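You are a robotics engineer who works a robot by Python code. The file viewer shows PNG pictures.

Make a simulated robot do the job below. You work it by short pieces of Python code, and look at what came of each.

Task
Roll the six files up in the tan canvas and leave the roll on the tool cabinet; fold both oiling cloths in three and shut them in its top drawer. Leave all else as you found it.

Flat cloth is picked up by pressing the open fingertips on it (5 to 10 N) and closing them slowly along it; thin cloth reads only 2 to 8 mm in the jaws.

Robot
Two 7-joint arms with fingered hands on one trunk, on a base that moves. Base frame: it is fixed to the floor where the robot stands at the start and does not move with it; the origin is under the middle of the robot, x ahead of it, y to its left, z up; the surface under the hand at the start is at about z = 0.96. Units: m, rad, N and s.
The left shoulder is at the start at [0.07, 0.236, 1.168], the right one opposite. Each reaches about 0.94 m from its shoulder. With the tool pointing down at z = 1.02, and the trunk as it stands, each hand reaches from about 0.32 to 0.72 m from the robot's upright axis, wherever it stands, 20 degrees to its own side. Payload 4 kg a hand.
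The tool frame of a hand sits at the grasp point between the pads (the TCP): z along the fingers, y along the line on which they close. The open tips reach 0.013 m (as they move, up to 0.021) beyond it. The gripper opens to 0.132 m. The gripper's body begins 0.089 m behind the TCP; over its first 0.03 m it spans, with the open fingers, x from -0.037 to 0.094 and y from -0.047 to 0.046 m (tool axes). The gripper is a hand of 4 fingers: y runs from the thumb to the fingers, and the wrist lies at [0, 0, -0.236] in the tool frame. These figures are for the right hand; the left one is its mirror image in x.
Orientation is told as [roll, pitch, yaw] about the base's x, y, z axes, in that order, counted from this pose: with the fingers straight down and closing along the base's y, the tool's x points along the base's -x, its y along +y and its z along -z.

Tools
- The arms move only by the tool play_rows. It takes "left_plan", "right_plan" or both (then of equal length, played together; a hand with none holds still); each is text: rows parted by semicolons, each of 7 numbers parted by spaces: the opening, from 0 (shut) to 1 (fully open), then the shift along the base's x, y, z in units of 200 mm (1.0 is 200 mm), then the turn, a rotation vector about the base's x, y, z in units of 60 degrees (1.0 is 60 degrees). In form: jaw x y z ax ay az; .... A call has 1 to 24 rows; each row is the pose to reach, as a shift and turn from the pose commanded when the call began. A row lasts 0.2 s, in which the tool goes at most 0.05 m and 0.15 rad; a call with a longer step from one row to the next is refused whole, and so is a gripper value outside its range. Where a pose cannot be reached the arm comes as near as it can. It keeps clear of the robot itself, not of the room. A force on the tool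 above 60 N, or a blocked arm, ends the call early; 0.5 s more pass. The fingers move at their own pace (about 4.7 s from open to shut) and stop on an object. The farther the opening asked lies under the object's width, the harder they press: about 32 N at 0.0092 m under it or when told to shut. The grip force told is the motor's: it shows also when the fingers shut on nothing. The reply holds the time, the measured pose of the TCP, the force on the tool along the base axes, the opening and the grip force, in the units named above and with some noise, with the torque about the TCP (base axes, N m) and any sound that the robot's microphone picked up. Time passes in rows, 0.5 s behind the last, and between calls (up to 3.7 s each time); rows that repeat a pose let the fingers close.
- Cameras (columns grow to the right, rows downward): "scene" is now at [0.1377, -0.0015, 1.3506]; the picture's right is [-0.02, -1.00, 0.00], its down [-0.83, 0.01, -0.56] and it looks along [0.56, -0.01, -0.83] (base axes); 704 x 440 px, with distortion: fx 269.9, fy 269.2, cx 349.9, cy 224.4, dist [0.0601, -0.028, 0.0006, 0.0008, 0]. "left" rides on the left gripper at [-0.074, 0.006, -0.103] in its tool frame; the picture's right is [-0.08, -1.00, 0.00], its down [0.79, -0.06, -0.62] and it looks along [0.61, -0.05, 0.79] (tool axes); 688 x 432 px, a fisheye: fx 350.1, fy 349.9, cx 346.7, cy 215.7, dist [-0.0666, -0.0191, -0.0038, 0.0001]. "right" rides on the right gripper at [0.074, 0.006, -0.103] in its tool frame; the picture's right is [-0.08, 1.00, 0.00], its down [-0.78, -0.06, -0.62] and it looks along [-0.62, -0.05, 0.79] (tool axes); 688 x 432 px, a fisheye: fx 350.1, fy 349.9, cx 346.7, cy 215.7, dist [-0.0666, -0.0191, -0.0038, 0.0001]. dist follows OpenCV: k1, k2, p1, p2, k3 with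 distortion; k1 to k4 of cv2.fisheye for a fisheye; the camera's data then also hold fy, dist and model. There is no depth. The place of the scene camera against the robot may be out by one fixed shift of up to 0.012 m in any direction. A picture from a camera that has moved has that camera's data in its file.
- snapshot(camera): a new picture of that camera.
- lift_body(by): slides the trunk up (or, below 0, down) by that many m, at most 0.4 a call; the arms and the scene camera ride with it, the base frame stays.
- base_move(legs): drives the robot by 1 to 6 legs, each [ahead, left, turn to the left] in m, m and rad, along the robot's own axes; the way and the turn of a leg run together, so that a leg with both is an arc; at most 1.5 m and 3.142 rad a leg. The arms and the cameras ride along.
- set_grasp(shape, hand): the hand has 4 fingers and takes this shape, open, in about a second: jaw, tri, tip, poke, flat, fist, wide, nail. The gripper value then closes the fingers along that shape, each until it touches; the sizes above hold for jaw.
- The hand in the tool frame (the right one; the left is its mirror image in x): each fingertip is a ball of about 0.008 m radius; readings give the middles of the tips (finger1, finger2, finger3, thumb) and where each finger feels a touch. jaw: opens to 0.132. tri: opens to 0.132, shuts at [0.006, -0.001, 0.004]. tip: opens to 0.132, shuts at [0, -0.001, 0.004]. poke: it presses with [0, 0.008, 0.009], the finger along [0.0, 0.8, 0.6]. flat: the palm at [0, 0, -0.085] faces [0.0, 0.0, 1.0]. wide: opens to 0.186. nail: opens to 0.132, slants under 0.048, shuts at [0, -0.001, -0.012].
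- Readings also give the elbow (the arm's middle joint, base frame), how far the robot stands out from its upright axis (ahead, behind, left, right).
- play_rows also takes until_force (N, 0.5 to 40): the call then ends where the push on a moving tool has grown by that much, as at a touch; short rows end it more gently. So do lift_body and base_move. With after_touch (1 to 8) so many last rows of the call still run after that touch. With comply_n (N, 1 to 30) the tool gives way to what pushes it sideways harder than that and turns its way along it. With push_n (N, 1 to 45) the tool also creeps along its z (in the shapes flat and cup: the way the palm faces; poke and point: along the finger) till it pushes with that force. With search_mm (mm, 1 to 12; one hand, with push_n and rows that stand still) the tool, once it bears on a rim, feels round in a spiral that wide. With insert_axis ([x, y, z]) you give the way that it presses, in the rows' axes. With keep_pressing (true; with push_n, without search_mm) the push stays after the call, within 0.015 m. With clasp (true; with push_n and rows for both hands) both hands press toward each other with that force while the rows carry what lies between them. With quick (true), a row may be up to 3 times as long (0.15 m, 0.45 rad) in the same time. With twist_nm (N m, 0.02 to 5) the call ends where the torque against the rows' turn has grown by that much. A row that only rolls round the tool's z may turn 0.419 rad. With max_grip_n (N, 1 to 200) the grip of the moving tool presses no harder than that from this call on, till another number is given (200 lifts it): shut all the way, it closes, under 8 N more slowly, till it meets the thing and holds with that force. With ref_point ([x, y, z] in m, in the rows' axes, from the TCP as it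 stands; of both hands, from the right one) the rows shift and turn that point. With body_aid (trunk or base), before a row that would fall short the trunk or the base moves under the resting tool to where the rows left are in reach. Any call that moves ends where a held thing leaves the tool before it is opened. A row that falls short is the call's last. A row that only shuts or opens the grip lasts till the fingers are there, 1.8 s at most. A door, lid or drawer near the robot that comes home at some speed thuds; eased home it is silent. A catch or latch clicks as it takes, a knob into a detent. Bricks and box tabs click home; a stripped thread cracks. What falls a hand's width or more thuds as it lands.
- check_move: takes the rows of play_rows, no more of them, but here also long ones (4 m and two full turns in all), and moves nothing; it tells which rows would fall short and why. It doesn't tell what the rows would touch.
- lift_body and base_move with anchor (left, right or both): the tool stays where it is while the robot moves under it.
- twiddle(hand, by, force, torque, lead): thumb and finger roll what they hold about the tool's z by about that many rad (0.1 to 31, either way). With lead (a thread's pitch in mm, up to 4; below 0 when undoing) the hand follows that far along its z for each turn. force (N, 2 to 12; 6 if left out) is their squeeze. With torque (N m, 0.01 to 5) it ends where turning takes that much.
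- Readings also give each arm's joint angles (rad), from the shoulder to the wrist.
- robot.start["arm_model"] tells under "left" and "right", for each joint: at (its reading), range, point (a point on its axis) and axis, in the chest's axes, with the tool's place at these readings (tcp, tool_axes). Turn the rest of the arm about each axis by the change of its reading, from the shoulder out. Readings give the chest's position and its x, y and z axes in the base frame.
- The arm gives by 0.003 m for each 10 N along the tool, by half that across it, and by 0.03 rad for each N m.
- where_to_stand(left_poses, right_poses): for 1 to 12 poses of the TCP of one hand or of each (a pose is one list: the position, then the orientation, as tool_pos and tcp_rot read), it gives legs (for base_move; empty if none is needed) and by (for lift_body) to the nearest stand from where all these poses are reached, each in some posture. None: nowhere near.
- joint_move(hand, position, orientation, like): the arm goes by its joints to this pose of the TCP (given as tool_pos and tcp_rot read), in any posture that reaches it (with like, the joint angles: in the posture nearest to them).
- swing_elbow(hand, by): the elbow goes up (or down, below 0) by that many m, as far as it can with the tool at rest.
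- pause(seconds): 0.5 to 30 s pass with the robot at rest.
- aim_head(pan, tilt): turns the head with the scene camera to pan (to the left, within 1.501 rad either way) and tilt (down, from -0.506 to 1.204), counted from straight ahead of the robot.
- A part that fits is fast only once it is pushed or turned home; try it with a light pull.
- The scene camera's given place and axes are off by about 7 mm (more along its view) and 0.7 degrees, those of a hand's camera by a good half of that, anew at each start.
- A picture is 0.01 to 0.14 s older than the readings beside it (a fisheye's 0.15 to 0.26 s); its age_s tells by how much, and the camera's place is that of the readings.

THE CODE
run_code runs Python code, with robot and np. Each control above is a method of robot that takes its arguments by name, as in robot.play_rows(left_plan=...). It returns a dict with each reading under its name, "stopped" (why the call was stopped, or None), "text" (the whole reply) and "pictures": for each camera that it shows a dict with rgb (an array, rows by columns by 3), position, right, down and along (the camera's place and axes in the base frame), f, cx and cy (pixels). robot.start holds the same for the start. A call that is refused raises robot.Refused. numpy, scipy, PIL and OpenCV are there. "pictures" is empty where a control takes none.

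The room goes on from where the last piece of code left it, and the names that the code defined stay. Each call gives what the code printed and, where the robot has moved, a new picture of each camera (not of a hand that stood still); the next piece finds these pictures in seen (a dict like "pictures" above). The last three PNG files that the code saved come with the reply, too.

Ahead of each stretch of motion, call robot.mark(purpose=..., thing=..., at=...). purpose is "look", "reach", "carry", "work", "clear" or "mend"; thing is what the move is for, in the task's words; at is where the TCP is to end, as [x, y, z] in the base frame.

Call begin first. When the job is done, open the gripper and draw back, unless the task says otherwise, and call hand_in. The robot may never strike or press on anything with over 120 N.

Request:
begin()

```text
The code runs in /workdir/runs/start0.
clock: 0.0
left_tool_pos: [0.5031, 0.2384, 0.993]
left_tcp_rot: [0.001, 0.013, 0.002]
left_ft_force: [0.0, 0.0, 0.0]
left_torque: [0.0, 0.0, 0.0]
left_grip_width: 0.1318
left_grip_force: 0.1
left_shape: jaw
left_fingertips: [[-0.0224, 0.0744, 0.0054], [-0.0003, 0.0738, 0.0054], [0.0226, 0.0746, 0.0056], [0.0001, -0.0757, 0.0035]]
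left_joint angles: [2.351, 0.668, -2.224, 1.904, -1.271, 0.524, -2.025]
left_elbow: [0.288, 0.431, 1.357]
right_tool_pos: [0.4999, -0.2524, 1.0014]
right_tcp_rot: [0.003, 0.005, -0.003]
right_ft_force: [0.0, 0.0, 0.0]
right_torque: [0.0, 0.0, 0.0]
right_grip_width: 0.1318
right_grip_force: 0.0
right_shape: jaw
right_fingertips: [[0.0224, 0.0743, 0.005], [0.0, 0.0742, 0.0052], [-0.0228, 0.0744, 0.005], [-0.0002, -0.0748, 0.0043]]
right_joint angles: [-0.771, 2.431, 0.927, 1.913, -1.307, 0.522, 1.082]
right_elbow: [0.2789, -0.4431, 1.3551]
trunk travel left (down, up): [-0.647, 0.293]
robot x, y, heading: [-0.0014, -0.0007, -0.001]
stands out: [0.61, 0.29, 0.51, 0.52]
chest position: [0.004, -0.0001, 1.1676]
chest axes: [[1.0, 0.0, -0.0034], [0.0, 1.0, 0.0], [0.0034, 0.0, 1.0]]
head pan, tilt: [-0.017, 0.969]
at 0 s; pictures: scene, right, left
```

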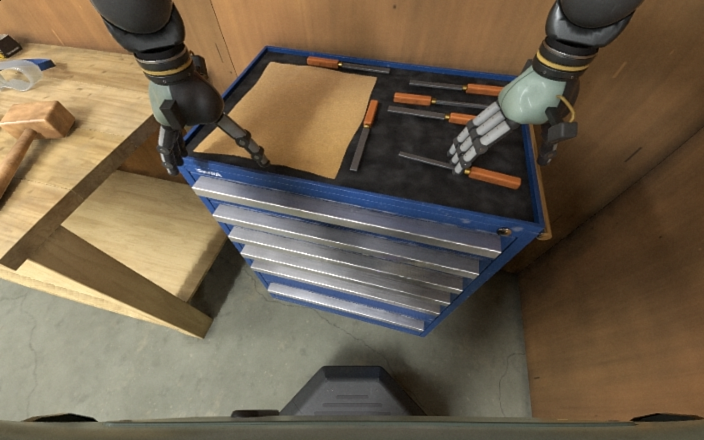

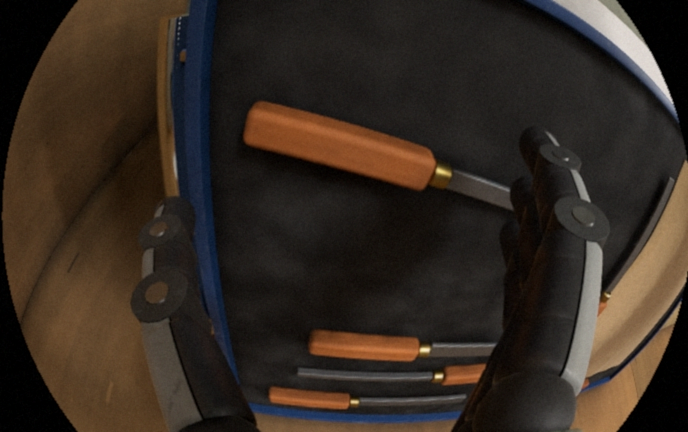

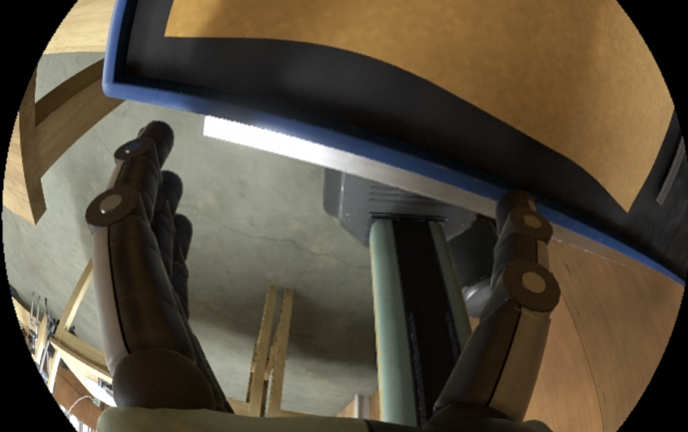

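```python
import numpy as np, cv2, json
from PIL import Image
st=robot.start
print(st.keys())
for k,v in st['pictures'].items():
    print(k,{a:(b if a!='rgb' else b.shape) for a,b in v.items()})
print(st['arm_model'])
print(st['text'])
im=st['pictures']['scene']['rgb']
Image.fromarray(im).resize((1408*1,880*1),Image.LANCZOS).save('s0.png')
Image.fromarray(im[20:260,150:570]).resize((420*4,240*4),Image.LANCZOS).save('s0c.png')
```

```text
dict_keys(['stopped', 'text', 'clock', 'left_tool_pos', 'left_tcp_rot', 'left_ft_force', 'left_torque', 'left_grip_width', 'left_grip_force', 'left_shape', 'left_fingertips', 'left_joint angles', 'left_elbow', 'right_tool_pos', 'right_tcp_rot', 'right_ft_force', 'right_torque', 'right_grip_width', 'right_grip_force', 'right_shape', 'right_fingertips', 'right_joint angles', 'right_elbow', 'trunk travel left (down, up)', 'robot x, y, heading', 'stands out', 'chest position', 'chest axes', 'head pan, tilt', 'pictures', 'arm_model'])
scene {'position': array([ 0.1377, -0.0015,  1.3506]), 'right': array([-0.0178, -0.9998,  0.    ]), 'down': array([-0.8258,  0.0147, -0.5638]), 'along': array([ 0.5637, -0.0101, -0.8259]), 'f': 269.9, 'cx': 349.9, 'cy': 224.4, 'fy': 269.2, 'dist': array([ 0.0601, -0.028 ,  0.0006,  0.0008,  0.    ]), 'model': 'radial', 'age_s': 0.032, 'rgb': (440, 704, 3)}
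right {'position': array([ 0.4263, -0.2468,  1.105 ]), 'right': array([0.0823, 0.9966, 0.0034]), 'down': array([ 0.7873, -0.0672,  0.6129]), 'along': array([ 0.611 , -0.0478, -0.7901]), 'f': 350.1, 'cx': 346.7, 'cy': 215.7, 'fy': 349.9, 'dist': array([-0.0666, -0.0191, -0.0038,  0.0001]), 'model': 'fisheye', 'age_s': 0.174, 'rgb': (432, 688, 3)}
left {'position': array([0.5794, 0.2433, 1.0951]), 'right': array([ 0.0781, -0.997 , -0.0023]), 'down': array([-0.7776, -0.0624,  0.6257]), 'along': array([-0.6239, -0.047 , -0.7801]), 'f': 350.1, 'cx': 346.7, 'cy': 215.7, 'fy': 349.9, 'dist': array([-0.0666, -0.0191, -0.0038,  0.0001]), 'model': 'fisheye', 'age_s': 0.187, 'rgb': (432, 688, 3)}
{'left': {'at': [2.35148, 0.66829, -2.22303, 1.90503, -1.27008, 0.52395, -2.02458], 'range': [[-1.15192, 2.96706], [-0.40143, 2.56563], [-2.56563, 2.56563], [0.03491, 2.51327], [-1.46608, 1.46608], [-2.00713, 2.00713], [-3.00197, 3.00197]], 'point': [[0.066, 0.1623, 0.0005], [0.066, 0.2356, 0.0005], [0.1239, 0.3001, 0.0583], [0.2834, 0.4312, 0.1905], [0.4626, 0.2211, 0.1334], [0.4975, 0.2384, 0.0653], [0.4972, 0.2384, 0.0103]], 'axis': [[0.0, -1.0, 0.0], [-0.7062, 0.0, 0.708], [-0.5557, -0.6197, -0.5543], [0.2949, 0.4764, -0.8283], [-0.7799, -0.3808, -0.4967], [-0.4399, 0.898, 0.0023], [0.0047, -0.0003, 1.0]], 'slides': [False, False, False, False, False, False, False], 'tcp': [0.4964, 0.2385, -0.171], 'tool_axes': [[-1.0, -0.0017, 0.0047], [-0.0017, 1.0, 0.0003], [-0.0047, 0.0003, -1.0]]}, 'right': {'at': [-0.77213, 2.43055, 0.92747, 1.9134, -1.30725, 0.5215, 1.08245], 'range': [[-1.15192, 2.96706], [-0.40143, 2.56563], [-2.56563, 2.56563], [0.03491, 2.51327], [-1.46608, 1.46608], [-2.00713, 2.00713], [-3.00197, 3.00197]], 'point': [[0.066, -0.1622, 0.0005], [0.066, -0.2355, 0.0005], [0.1209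, -0.3035, 0.0573], [0.2739, -0.4431, 0.1884], [0.4578, -0.2346, 0.1418], [0.4925, -0.2529, 0.0738], [0.4926, -0.2528, 0.0188]], 'axis': [[0.0, -1.0, 0.0], [-0.7188, 0.0, 0.6952], [0.5268, -0.6526, 0.5446], [-0.3029, 0.4545, 0.8376], [0.763, -0.411, 0.4989], [0.4724, 0.8814, 0.0036], [0.0025, 0.0027, -1.0]], 'slides': [False, False, False, False, False, False, False], 'tcp': [0.4931, -0.2523, -0.1626], 'tool_axes': [[-1.0, 0.0038, -0.0025], [0.0038, 1.0, 0.0027], [0.0025, 0.0027, -1.0]]}}
clock: 0.0
left_tool_pos: [0.5031, 0.2384, 0.993]
left_tcp_rot: [0.001, 0.013, 0.002]
left_ft_force: [0.0, 0.0, 0.0]
left_torque: [0.0, 0.0, 0.0]
left_grip_width: 0.1318
left_grip_force: 0.1
left_shape: jaw
left_fingertips: [[-0.0224, 0.0744, 0.0054], [-0.0003, 0.0738, 0.0054], [0.0226, 0.0746, 0.0056], [0.0001, -0.0757, 0.0035]]
left_joint angles: [2.351, 0.668, -2.224, 1.904, -1.271, 0.524, -2.025]
left_elbow: [0.288, 0.431, 1.357]
right_tool_pos: [0.4999, -0.2524, 1.0014]
right_tcp_rot: [0.003, 0.005, -0.003]
right_ft_force: [0.0, 0.0, 0.0]
right_torque: [0.0, 0.0, 0.0]
right_grip_width: 0.1318
right_grip_force: 0.0
right_shape: jaw
right_fingertips: [[0.0224, 0.0743, 0.005], [0.0, 0.0742, 0.0052], [-0.0228, 0.0744, 0.005], [-0.0002, -0.0748, 0.0043]]
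right_joint angles: [-0.771, 2.431, 0.927, 1.913, -1.307, 0.522, 1.082]
right_elbow: [0.2789, -0.4431, 1.3551]
trunk travel left (down, up): [-0.647, 0.293]
robot x, y, heading: [-0.0014, -0.0007, -0.001]
stands out: [0.61, 0.29, 0.51, 0.52]
chest position: [0.004, -0.0001, 1.1676]
chest axes: [[1.0, 0.0, -0.0034], [0.0, 1.0, 0.0], [0.0034, 0.0, 1.0]]
head pan, tilt: [-0.017, 0.969]
at 0 s; pictures: s0.png, s0c.png
```

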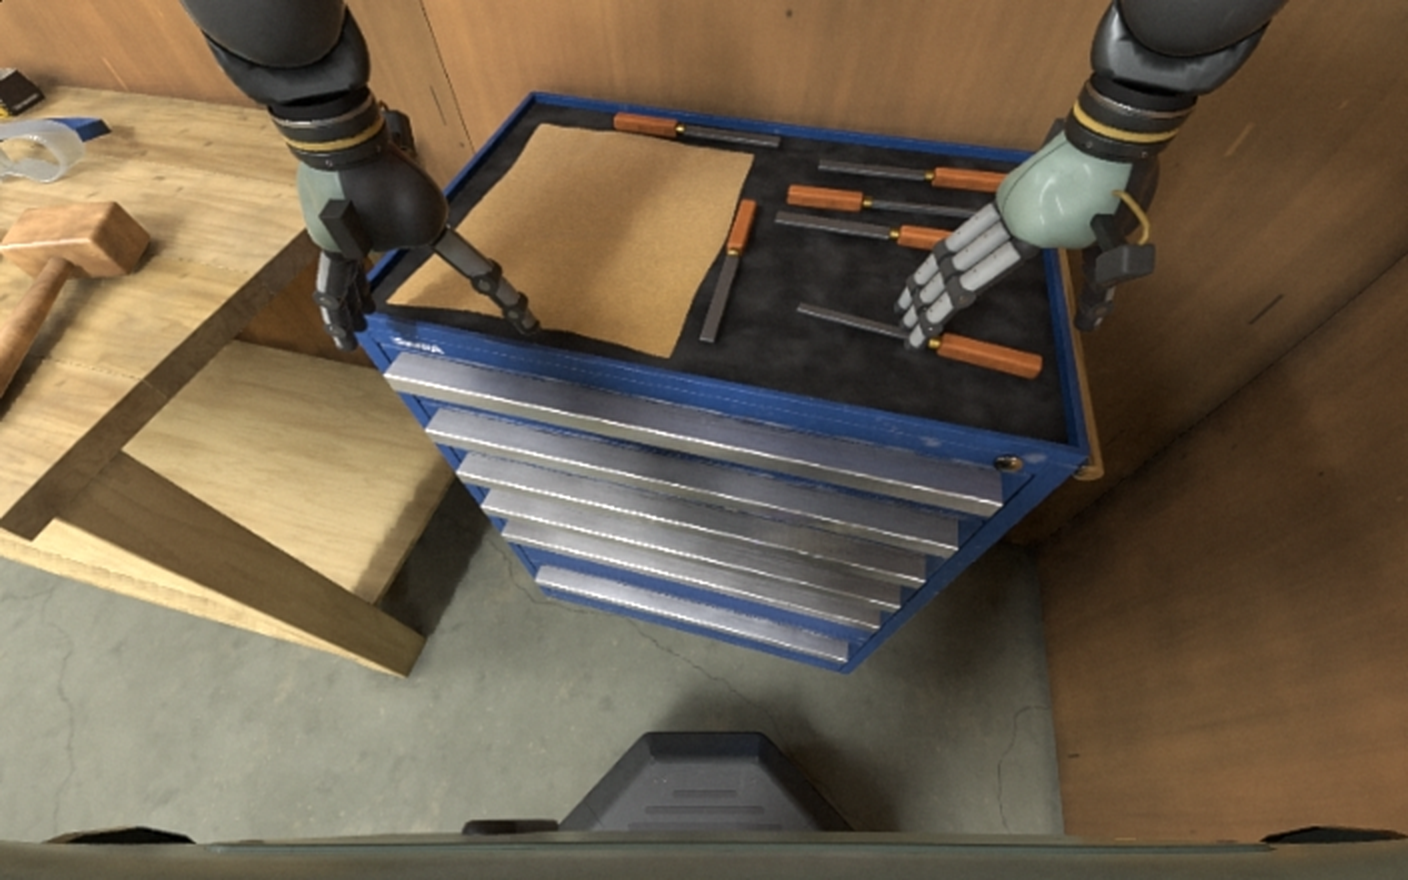

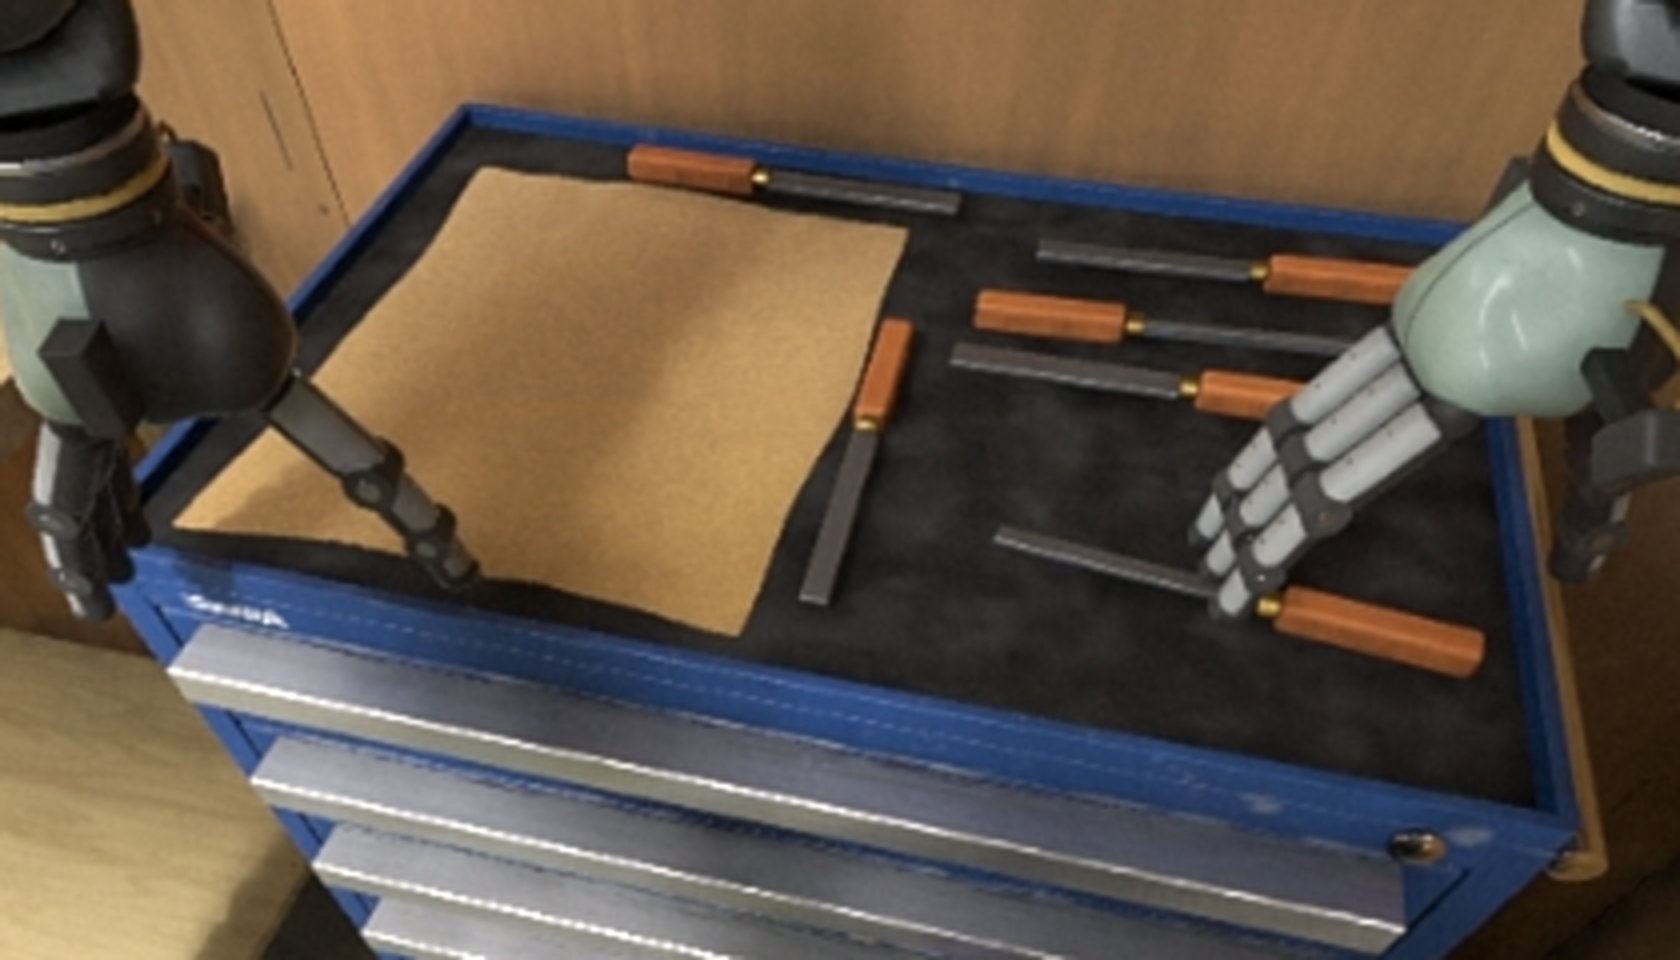

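```python
robot.mark(purpose="look", thing="oiling cloths", at=[0.503,0.238,0.993])
r=robot.aim_head(pan=1.05, tilt=0.65)
print(r['text'])
P0={k:v for k,v in robot.start['pictures'].items()}
P1=r['pictures']
print(P1.keys())
Image.fromarray(P1['scene']['rgb']).resize((1408,880),Image.LANCZOS).save('s1.png')
```

```text
clock: 1.7
left_tool_pos: [0.5033, 0.2384, 0.9932]
left_tcp_rot: [0.001, 0.013, 0.002]
left_ft_force: [0.0, 0.0, -0.2]
left_torque: [0.0, 0.0, 0.0]
left_grip_width: 0.1318
left_grip_force: 0.0
left_shape: jaw
left_fingertips: [[-0.0224, 0.0744, 0.0054], [-0.0003, 0.0738, 0.0054], [0.0226, 0.0746, 0.0056], [0.0001, -0.0757, 0.0035]]
left_joint angles: [2.351, 0.667, -2.224, 1.902, -1.271, 0.525, -2.026]
left_elbow: [0.288, 0.431, 1.357]
right_tool_pos: [0.5001, -0.2524, 1.0017]
right_tcp_rot: [0.003, 0.005, -0.003]
right_ft_force: [-0.1, -0.1, 0.0]
right_torque: [0.01, -0.01, 0.0]
right_grip_width: 0.1318
right_grip_force: 0.0
right_shape: jaw
right_fingertips: [[0.0224, 0.0743, 0.005], [0.0, 0.0742, 0.0052], [-0.0228, 0.0744, 0.005], [-0.0002, -0.0748, 0.0043]]
right_joint angles: [-0.771, 2.431, 0.927, 1.911, -1.307, 0.524, 1.08]
right_elbow: [0.2789, -0.4431, 1.3551]
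trunk travel left (down, up): [-0.647, 0.293]
robot x, y, heading: [-0.0014, -0.0007, -0.001]
stands out: [0.61, 0.29, 0.51, 0.52]
chest position: [0.004, -0.0001, 1.1676]
chest axes: [[1.0, 0.0, -0.0034], [0.0, 1.0, 0.0], [0.0034, 0.0, 1.0]]
head pan, tilt: [1.049, 0.651]
dict_keys([])
Traceback (most recent call last):
  File "code2", line 8, in <module>
    Image.fromarray(P1['scene']['rgb']).resize((1408,880),Image.LANCZOS).save('s1.png')
                    ~~^^^^^^^^^
KeyError: 'scene'
at 2 s; pictures: scene
```

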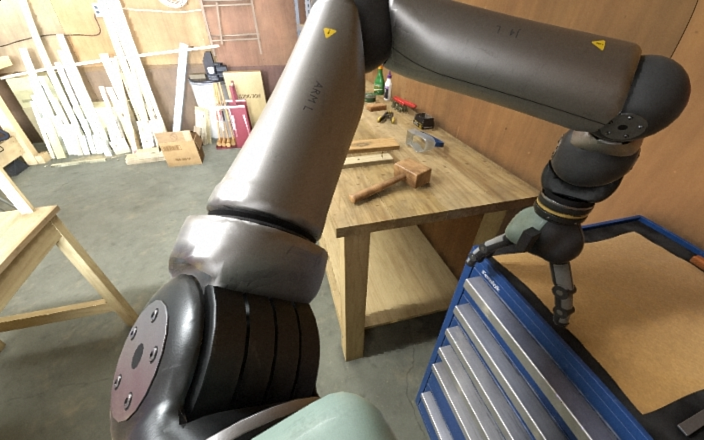

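```python
P1=dict(seen)
im=P1['scene']['rgb']
Image.fromarray(im[40:260,300:560]).resize((260*5,220*5),Image.LANCZOS).save('s1c.png')
Image.fromarray(im).resize((1408,880),Image.LANCZOS).save('s1.png')
im=P0['right']['rgb']
Image.fromarray(im[0:260,100:300]).resize((200*4,260*4),Image.LANCZOS).save('r0c.png')
print({a:b for a,b in P1['scene'].items() if a!='rgb'})
```

```text
{'position': array([0.106 , 0.0891, 1.3805]), 'right': array([ 0.8671, -0.4981, -0.003 ]), 'down': array([-0.3044, -0.5251, -0.7948]), 'along': array([ 0.3943,  0.6901, -0.6069]), 'f': 269.9, 'cx': 349.9, 'cy': 224.4, 'fy': 269.2, 'dist': array([ 0.0601, -0.028 ,  0.0006,  0.0008,  0.    ]), 'model': 'radial', 'age_s': 0.041}
at 2 s; pictures: s1c.png, s1.png, r0c.png
```

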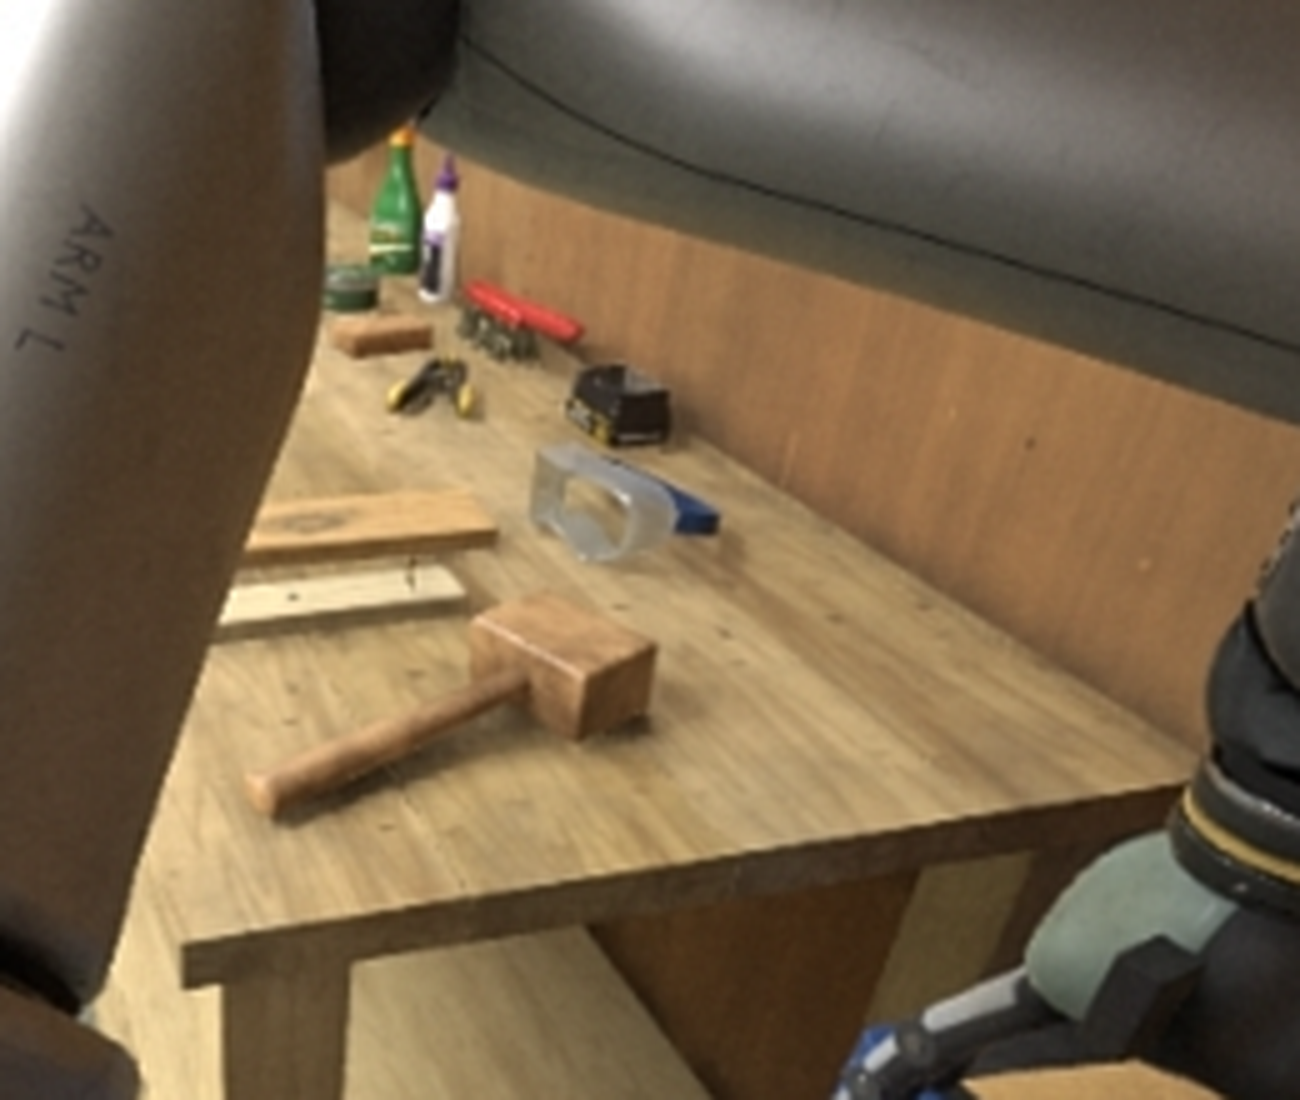

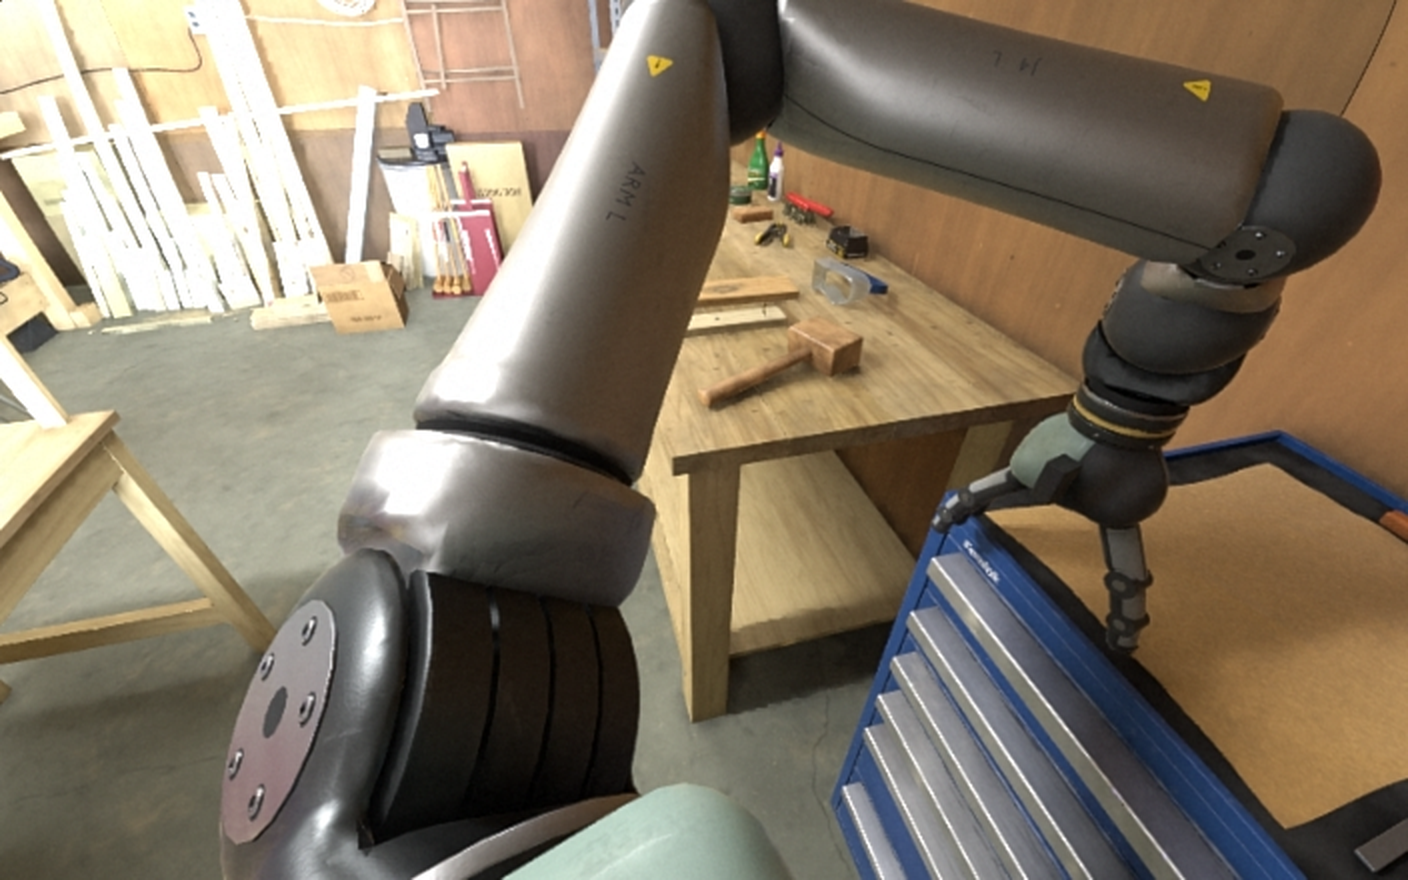

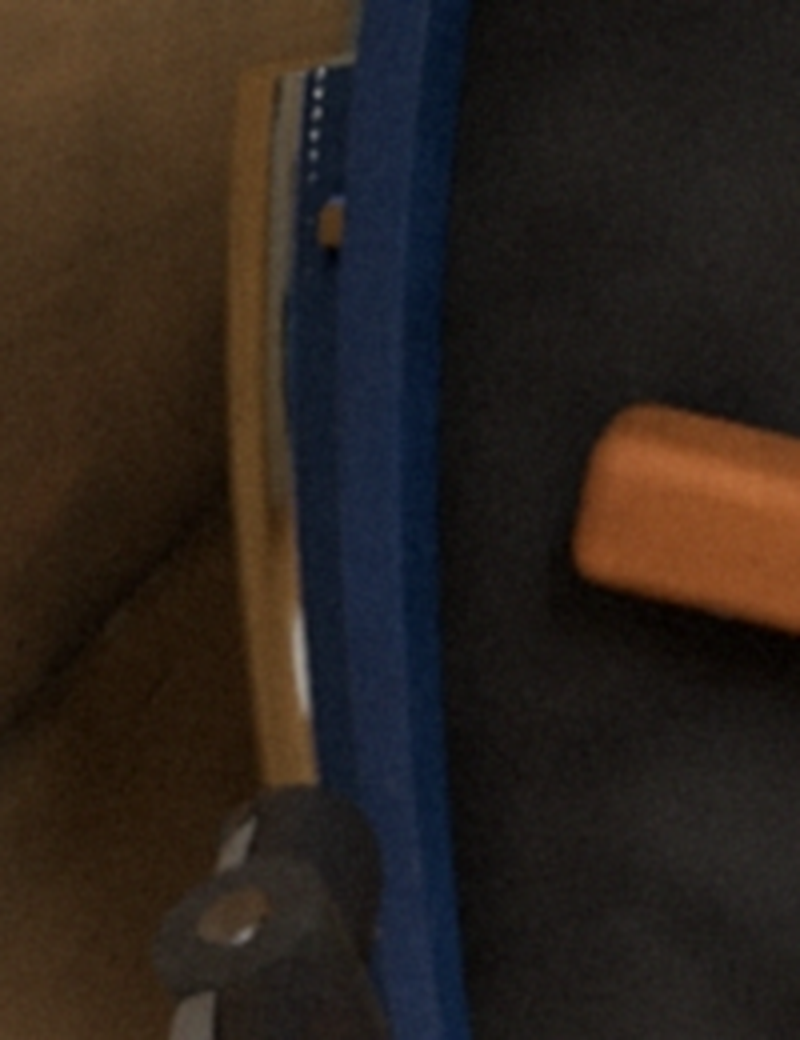

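```python
robot.mark(purpose="look", thing="oiling cloths", at=[0.503,0.238,0.993])
r=robot.aim_head(pan=1.5, tilt=0.45)
s=robot.snapshot(camera="scene")
P2=s['pictures']
Image.fromarray(P2['scene']['rgb']).resize((1408,880),Image.LANCZOS).save('s2.png')
print({a:b for a,b in P2['scene'].items() if a!='rgb'})
```

```text
{'position': array([0.0628, 0.1098, 1.4021]), 'right': array([ 0.9974, -0.072 , -0.0034]), 'down': array([-0.0344, -0.4337, -0.9004]), 'along': array([ 0.0633,  0.8982, -0.4351]), 'f': 269.9, 'cx': 349.9, 'cy': 224.4, 'fy': 269.2, 'dist': array([ 0.0601, -0.028 ,  0.0006,  0.0008,  0.    ]), 'model': 'radial', 'age_s': 0.041}
at 3 s; pictures: scene, s2.png
```

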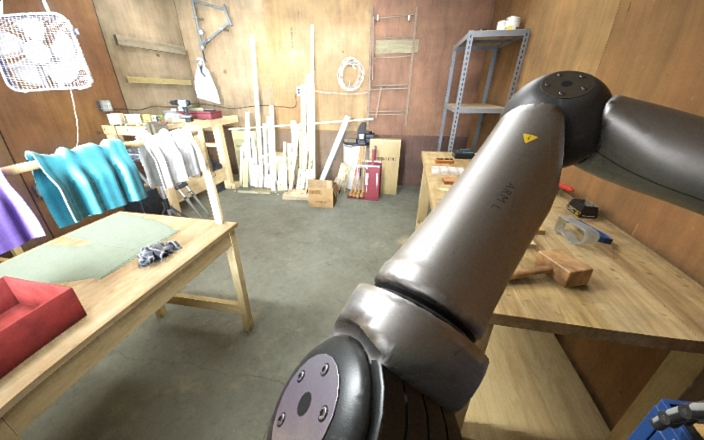

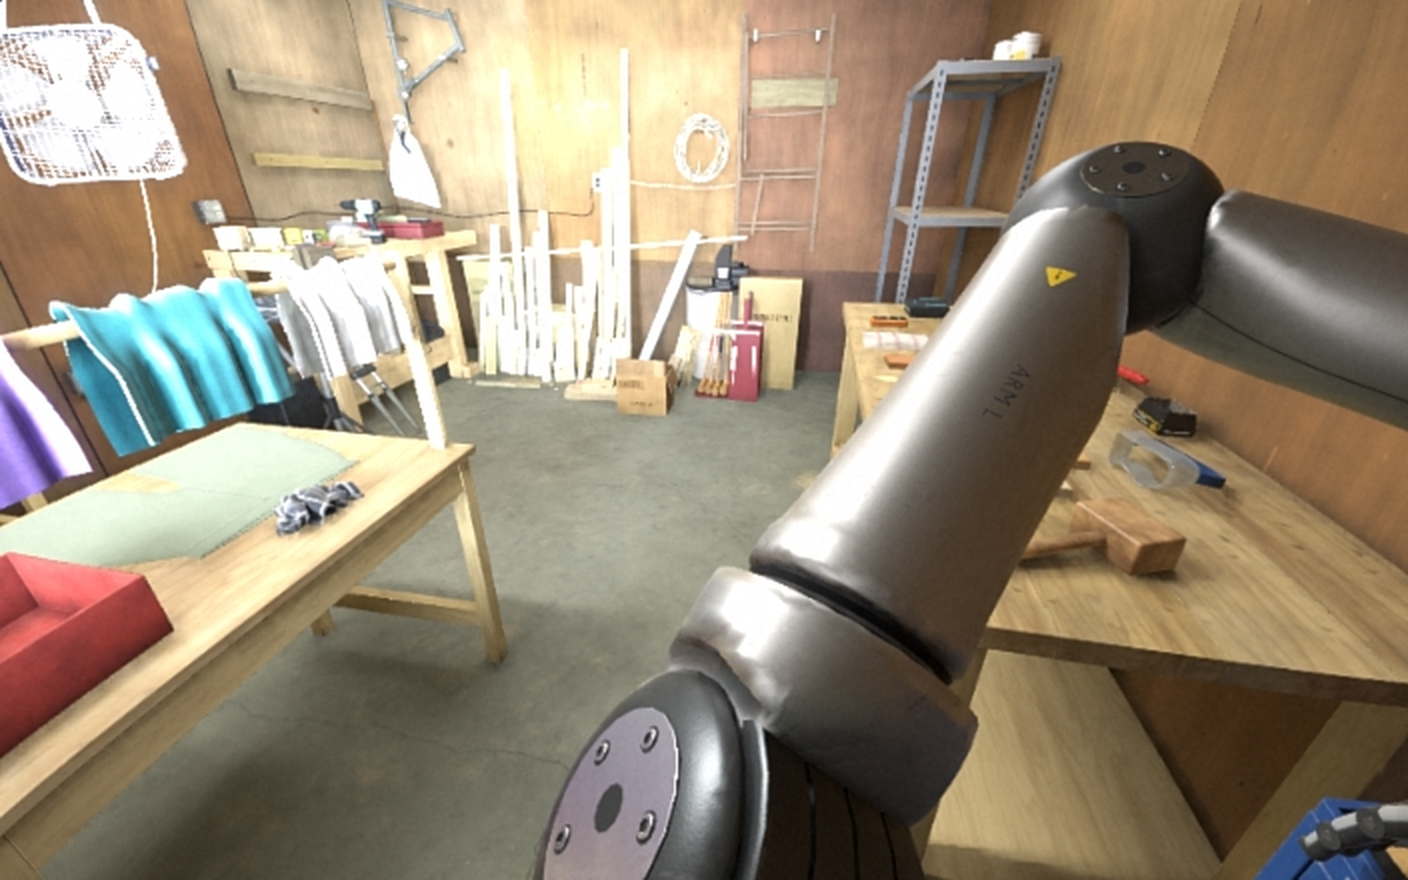

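```python
im=P2['scene']['rgb']
Image.fromarray(im[100:340,0:260]).resize((260*5,240*5),Image.LANCZOS).save('s2a.png')
Image.fromarray(im[130:220,400:520]).resize((120*9,90*9),Image.LANCZOS).save('s2b.png')
```

```text
at 3 s; pictures: s2a.png, s2b.png
```

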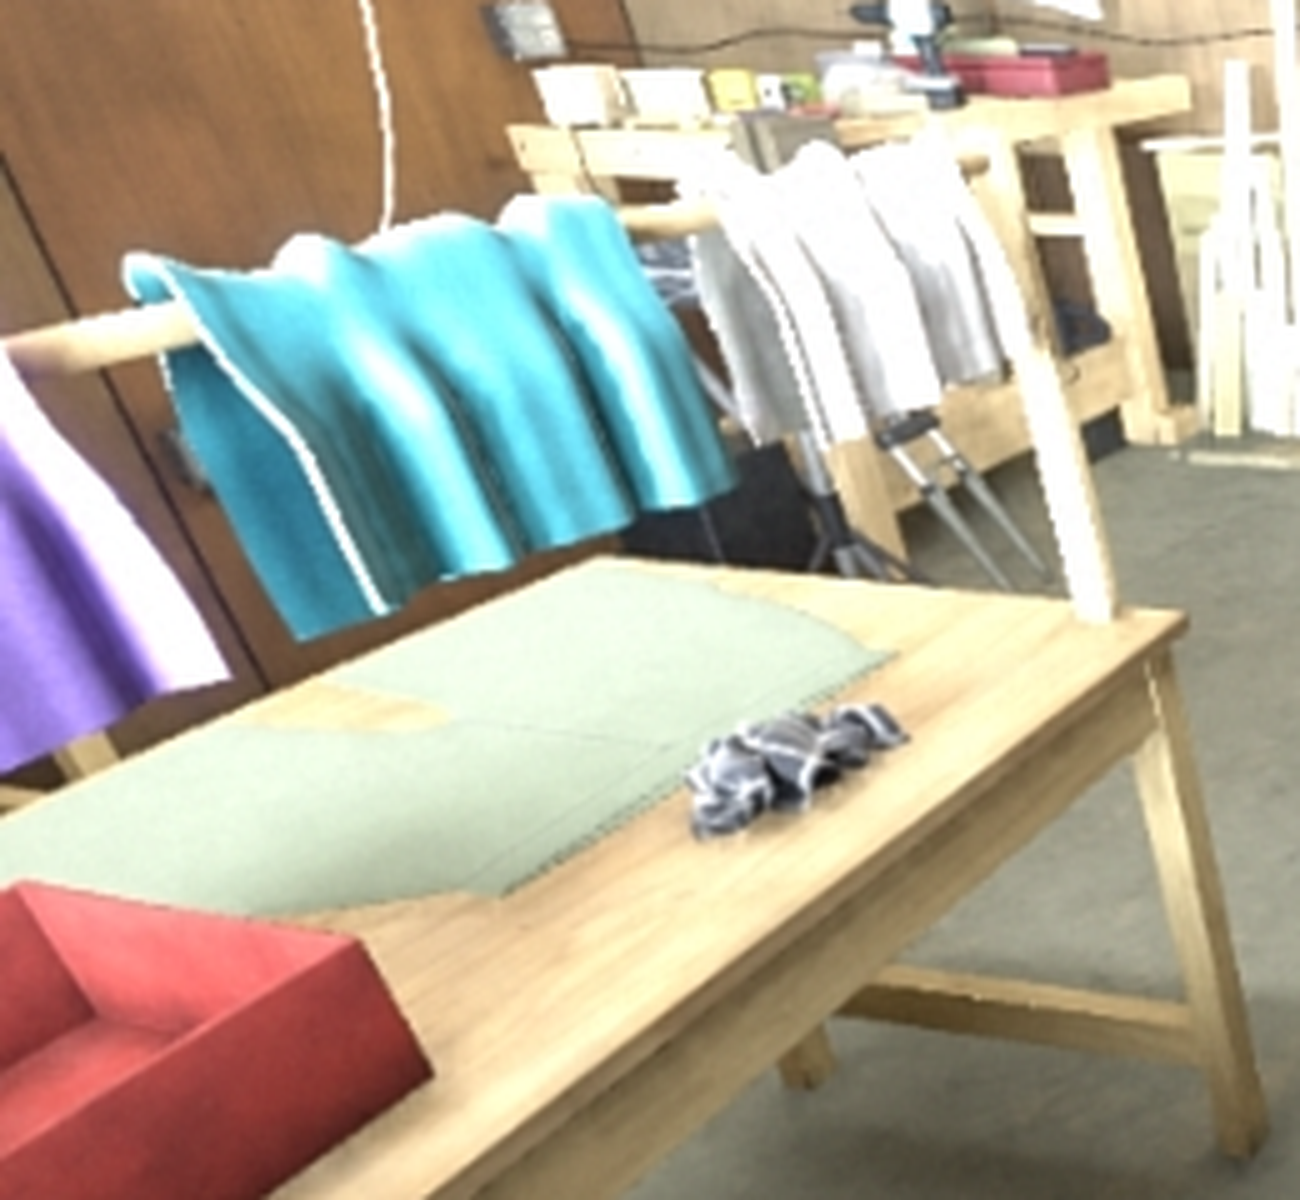

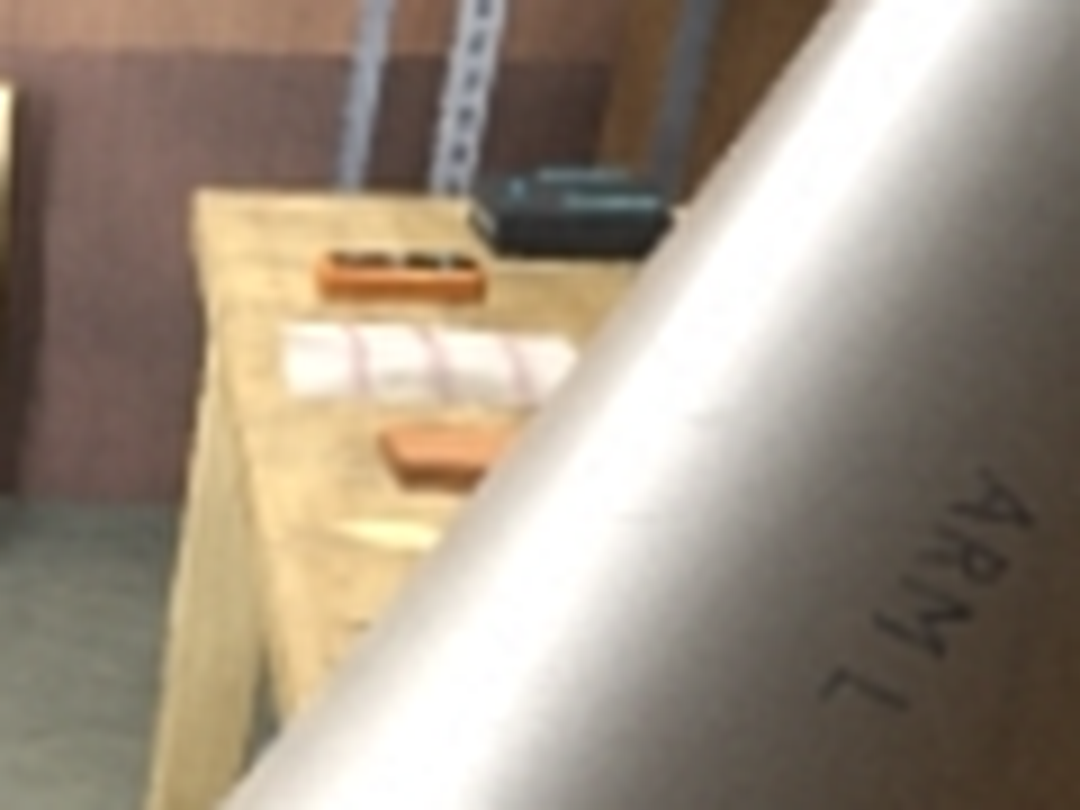

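```python
from scipy.spatial.transform import Rotation as Rot
from scipy.optimize import least_squares
def Kof(p): return np.array([[p['f'],0,p['cx']],[0,p.get('fy',p['f']),p['cy']],[0,0,1.]])
def Rof(p):
    M=np.array([p['right'],p['down'],p['along']],float)
    u,_,vt=np.linalg.svd(M); return u@vt
def ray(p,uv):
    uv=np.array(uv,float).reshape(-1,1,2)
    if p['model']=='fisheye': n=cv2.fisheye.undistortPoints(uv,Kof(p),np.array(p['dist'],float).reshape(4,1))
    else: n=cv2.undistortPointsIter(uv,Kof(p),np.array(p['dist'],float),None,None,(3,100,1e-9))
    n=n.reshape(-1,2); d=np.c_[n,np.ones(len(n))]@Rof(p)
    return d/np.linalg.norm(d,axis=1,keepdims=True)
def onz(p,uv,z):
    d=ray(p,uv); o=np.array(p['position']); t=(z-o[2])/d[:,2]
    return (o+d*t[:,None]).squeeze()
def proj(p,X):
    X=np.array(X,float).reshape(-1,3); c=(X-np.array(p['position']))@Rof(p).T
    k=p['dist']
    if p['model']=='fisheye':
        r=np.hypot(c[:,0],c[:,1]); th=np.arctan2(r,c[:,2])
        td=th*(1+k[0]*th**2+k[1]*th**4+k[2]*th**6+k[3]*th**8)
        s=td/np.maximum(r,1e-9); x=c[:,0]*s; y=c[:,1]*s
        bad=th>1.3
    else:
        z=np.maximum(c[:,2],1e-6); a=c[:,0]/z; b=c[:,1]/z; r2=a*a+b*b
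        f=1+k[0]*r2+k[1]*r2**2+k[4]*r2**3
        x=a*f+2*k[2]*a*b+k[3]*(r2+2*a*a); y=b*f+k[2]*(r2+2*b*b)+2*k[3]*a*b
        bad=(c[:,2]<=0)|(r2>3.2)
    uv=np.c_[p['f']*x+p['cx'],p.get('fy',p['f'])*y+p['cy']]
    uv[bad]=-1e4
    return uv
def tri(obs):
    A=np.zeros((3,3));b=np.zeros(3)
    L=[]
    for p,uv in obs:
        d=ray(p,uv)[0]; M=np.eye(3)-np.outer(d,d); A+=M; b+=M@np.array(p['position']); L.append((M,np.array(p['position'])))
    X=np.linalg.solve(A,b)
    return X,[round(float(np.linalg.norm(M@(X-o))),4) for M,o in L]
def ortho(p,z,xr,yr,res=0.0005,frame=None,grid=0.05,name=None,gain=1.0):
    # top view; up = +x(frame), left = +y(frame). frame=(ox,oy,theta)
    xs=np.arange(xr[1],xr[0],-res); ys=np.arange(yr[1],yr[0],-res)
    Xg,Yg=np.meshgrid(xs,ys,indexing='ij')
    if frame is None: frame=(0,0,0)
    c,s=np.cos(frame[2]),np.sin(frame[2])
    W=np.c_[(frame[0]+c*Xg-s*Yg).ravel(),(frame[1]+s*Xg+c*Yg).ravel(),np.full(Xg.size,z)]
    uv=proj(p,W).astype(np.float32)
    im=cv2.remap(np.ascontiguousarray(p['rgb']),uv[:,0].reshape(Xg.shape),uv[:,1].reshape(Xg.shape),cv2.INTER_CUBIC)
    if gain!=1: im=np.clip(255*(im/255.)**(1/gain),0,255).astype(np.uint8)
    if grid:
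        ov=im.copy()
        for x in np.arange(np.ceil(xr[0]/grid)*grid,xr[1],grid):
            r=int(round((xr[1]-x)/res)); cv2.line(ov,(0,r),(im.shape[1],r),(0,255,255),1)
        for y in np.arange(np.ceil(yr[0]/grid)*grid,yr[1],grid):
            cc=int(round((yr[1]-y)/res)); cv2.line(ov,(cc,0),(cc,im.shape[0]),(0,255,255),1)
        im=cv2.addWeighted(ov,0.3,im,0.7,0)
        for x in np.arange(np.ceil(xr[0]/grid)*grid,xr[1],grid):
            r=int(round((xr[1]-x)/res)); cv2.putText(im,'%.2f'%x,(2,r-2),0,0.45,(255,255,0),1)
        for y in np.arange(np.ceil(yr[0]/grid)*grid,yr[1],grid):
            cc=int(round((yr[1]-y)/res)); cv2.putText(im,'%.2f'%y,(cc+2,12),0,0.45,(255,255,0),1)
    if name: Image.fromarray(im).save(name)
    return im
def crop(p,box,k,name,gain=1.0):
    x0,y0,x1,y1=box
    im=np.array(Image.fromarray(p['rgb'][y0:y1,x0:x1]).resize(((x1-x0)*k,(y1-y0)*k),Image.BICUBIC))
    if gain!=1: im=np.clip(255*(im/255.)**(1/gain),0,255).astype(np.uint8)
    step=10 if k>=6 else 20
    for x in range((x0+step-1)//step*step,x1,step):
        c=int((x-x0+.5)*k); cv2.line(im,(c,0),(c,8),(255,255,0),1); cv2.putText(im,str(x),(c-12,20),0,0.4,(255,255,0),1)
    for y in range((y0+step-1)//step*step,y1,step):
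        c=int((y-y0+.5)*k); cv2.line(im,(0,c),(8,c),(255,255,0),1); cv2.putText(im,str(y),(10,c+4),0,0.4,(255,255,0),1)
    Image.fromarray(im).save(name)
np.set_printoptions(precision=4,suppress=True,linewidth=160)
S=P0['scene']
def c4(x,y): return (150+x/4-0.375,20+y/4-0.375)
print('canvas NL',tri([(S,c4(173,526)),(P0['left'],(165,36))]))
print('canvas NR',tri([(S,c4(739,636)),(P0['left'],(628,212)),(P1['scene'],(642,414))]))
print('canvas FL',tri([(S,c4(485,168)),(P1['scene'],(634,230.5))]))
print('ferrule',tri([(S,c4(1269,606)),(P0['right'],(441,176))]))
print('ferrule2',tri([(S,c4(1189,388)),(P0['right'],(425,350))]))
print('ferrule3',tri([(S,c4(1135,324)),(P0['right'],(438,376))]))
print('ferrule4',tri([(S,c4(1259,272)),(P0['right'],(354,402))]))
print('cab NL',tri([(S,c4(110,560)),(P0['left'],(105,88))]))
ortho(S,0.955,(0.25,0.95),(-0.45,0.45),res=0.0007,name='o0.png');
```

```text
canvas NL (array([0.5663, 0.3014, 0.9873]), [0.0023, 0.0023])
canvas NR (array([0.4966, 0.0257, 0.9656]), [0.0099, 0.0154, 0.0064])
canvas FL (array([0.9197, 0.1983, 0.9833]), [0.0041, 0.0041])
ferrule (array([ 0.4916, -0.218 ,  0.9991]), [0.0011, 0.0011])
ferrule2 (array([ 0.6403, -0.2121,  0.9965]), [0.0091, 0.0091])
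ferrule3 (array([ 0.7021, -0.1947,  0.9925]), [0.0113, 0.0113])
ferrule4 (array([ 0.7473, -0.2707,  0.994 ]), [0.0127, 0.0127])
cab NL (array([0.5496, 0.3316, 0.9836]), [0.0058, 0.0058])
at 3 s; pictures: o0.png
```

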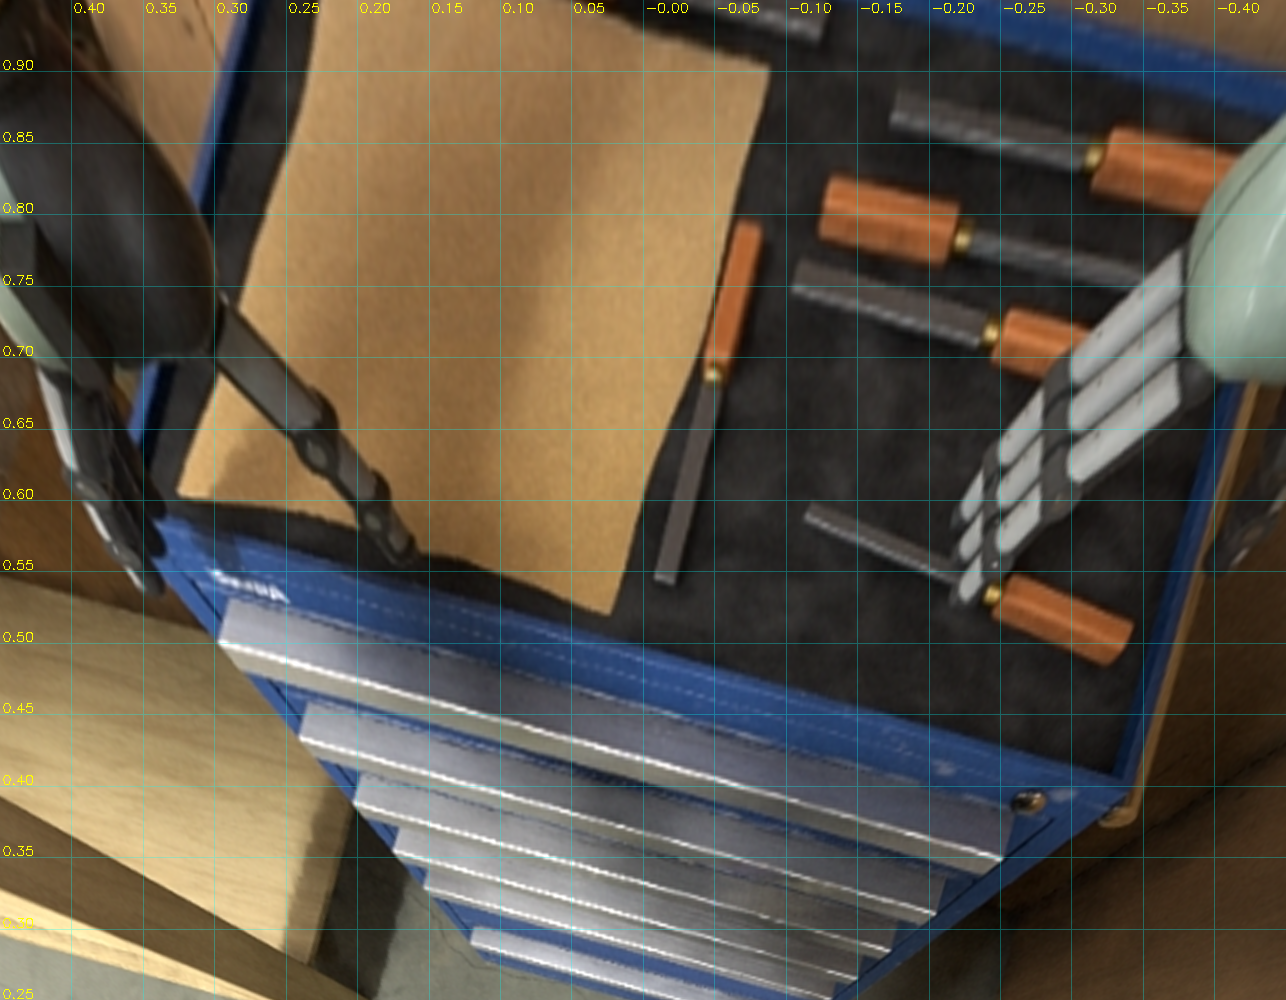

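```python
R0=np.diag([-1.,1,-1])
def Rtool(rpy): return Rot.from_euler('xyz',rpy).as_matrix()@R0
def tips(r,h):
    R=Rtool(r[h+'_tcp_rot']); return np.array(r[h+'_tool_pos'])+np.array(r[h+'_fingertips'])@R.T
def overlay(p,pts,box,k,name,gain=1.3,rad=None):
    x0,y0,x1,y1=box
    im=np.array(Image.fromarray(p['rgb'][y0:y1,x0:x1]).resize(((x1-x0)*k,(y1-y0)*k),Image.BICUBIC))
    im=np.clip(255*(im/255.)**(1/gain),0,255).astype(np.uint8)
    pts=np.array(pts).reshape(-1,3)
    for X,(u,v) in zip(pts,proj(p,pts)):
        rr=3 if rad is None else int(k*p['f']*rad/abs((X-p['position'])@p['along']))
        cv2.circle(im,(int((u-x0+.5)*k),int((v-y0+.5)*k)),rr,(255,0,255),1)
    Image.fromarray(im).save(name)
T=np.r_[tips(st,'left'),tips(st,'right')]
print(T, proj(S,T))
overlay(S,T,(150,120,290,190),10,'a.png',rad=0.008)
overlay(S,T,(430,120,570,190),10,'b.png',rad=0.008)
overlay(P0['right'],T[4:],(0,0,688,432),2,'c.png',rad=0.008)
```

```text
[[ 0.5253  0.3128  0.9874]
 [ 0.5032  0.3122  0.9877]
 [ 0.4803  0.313   0.9878]
 [ 0.5031  0.1627  0.9894]
 [ 0.4777 -0.178   0.9967]
 [ 0.5001 -0.1782  0.9964]
 [ 0.5229 -0.1781  0.9965]
 [ 0.4999 -0.3272  0.9969]] [[178.4564 165.53  ]
 [174.6626 173.9045]
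 [169.7419 183.126 ]
 [257.5661 172.7725]
 [445.4778 177.5353]
 [442.9042 168.7544]
 [440.326  160.0982]
 [526.2643 166.9557]]
at 3 s; pictures: a.png, b.png, c.png
```

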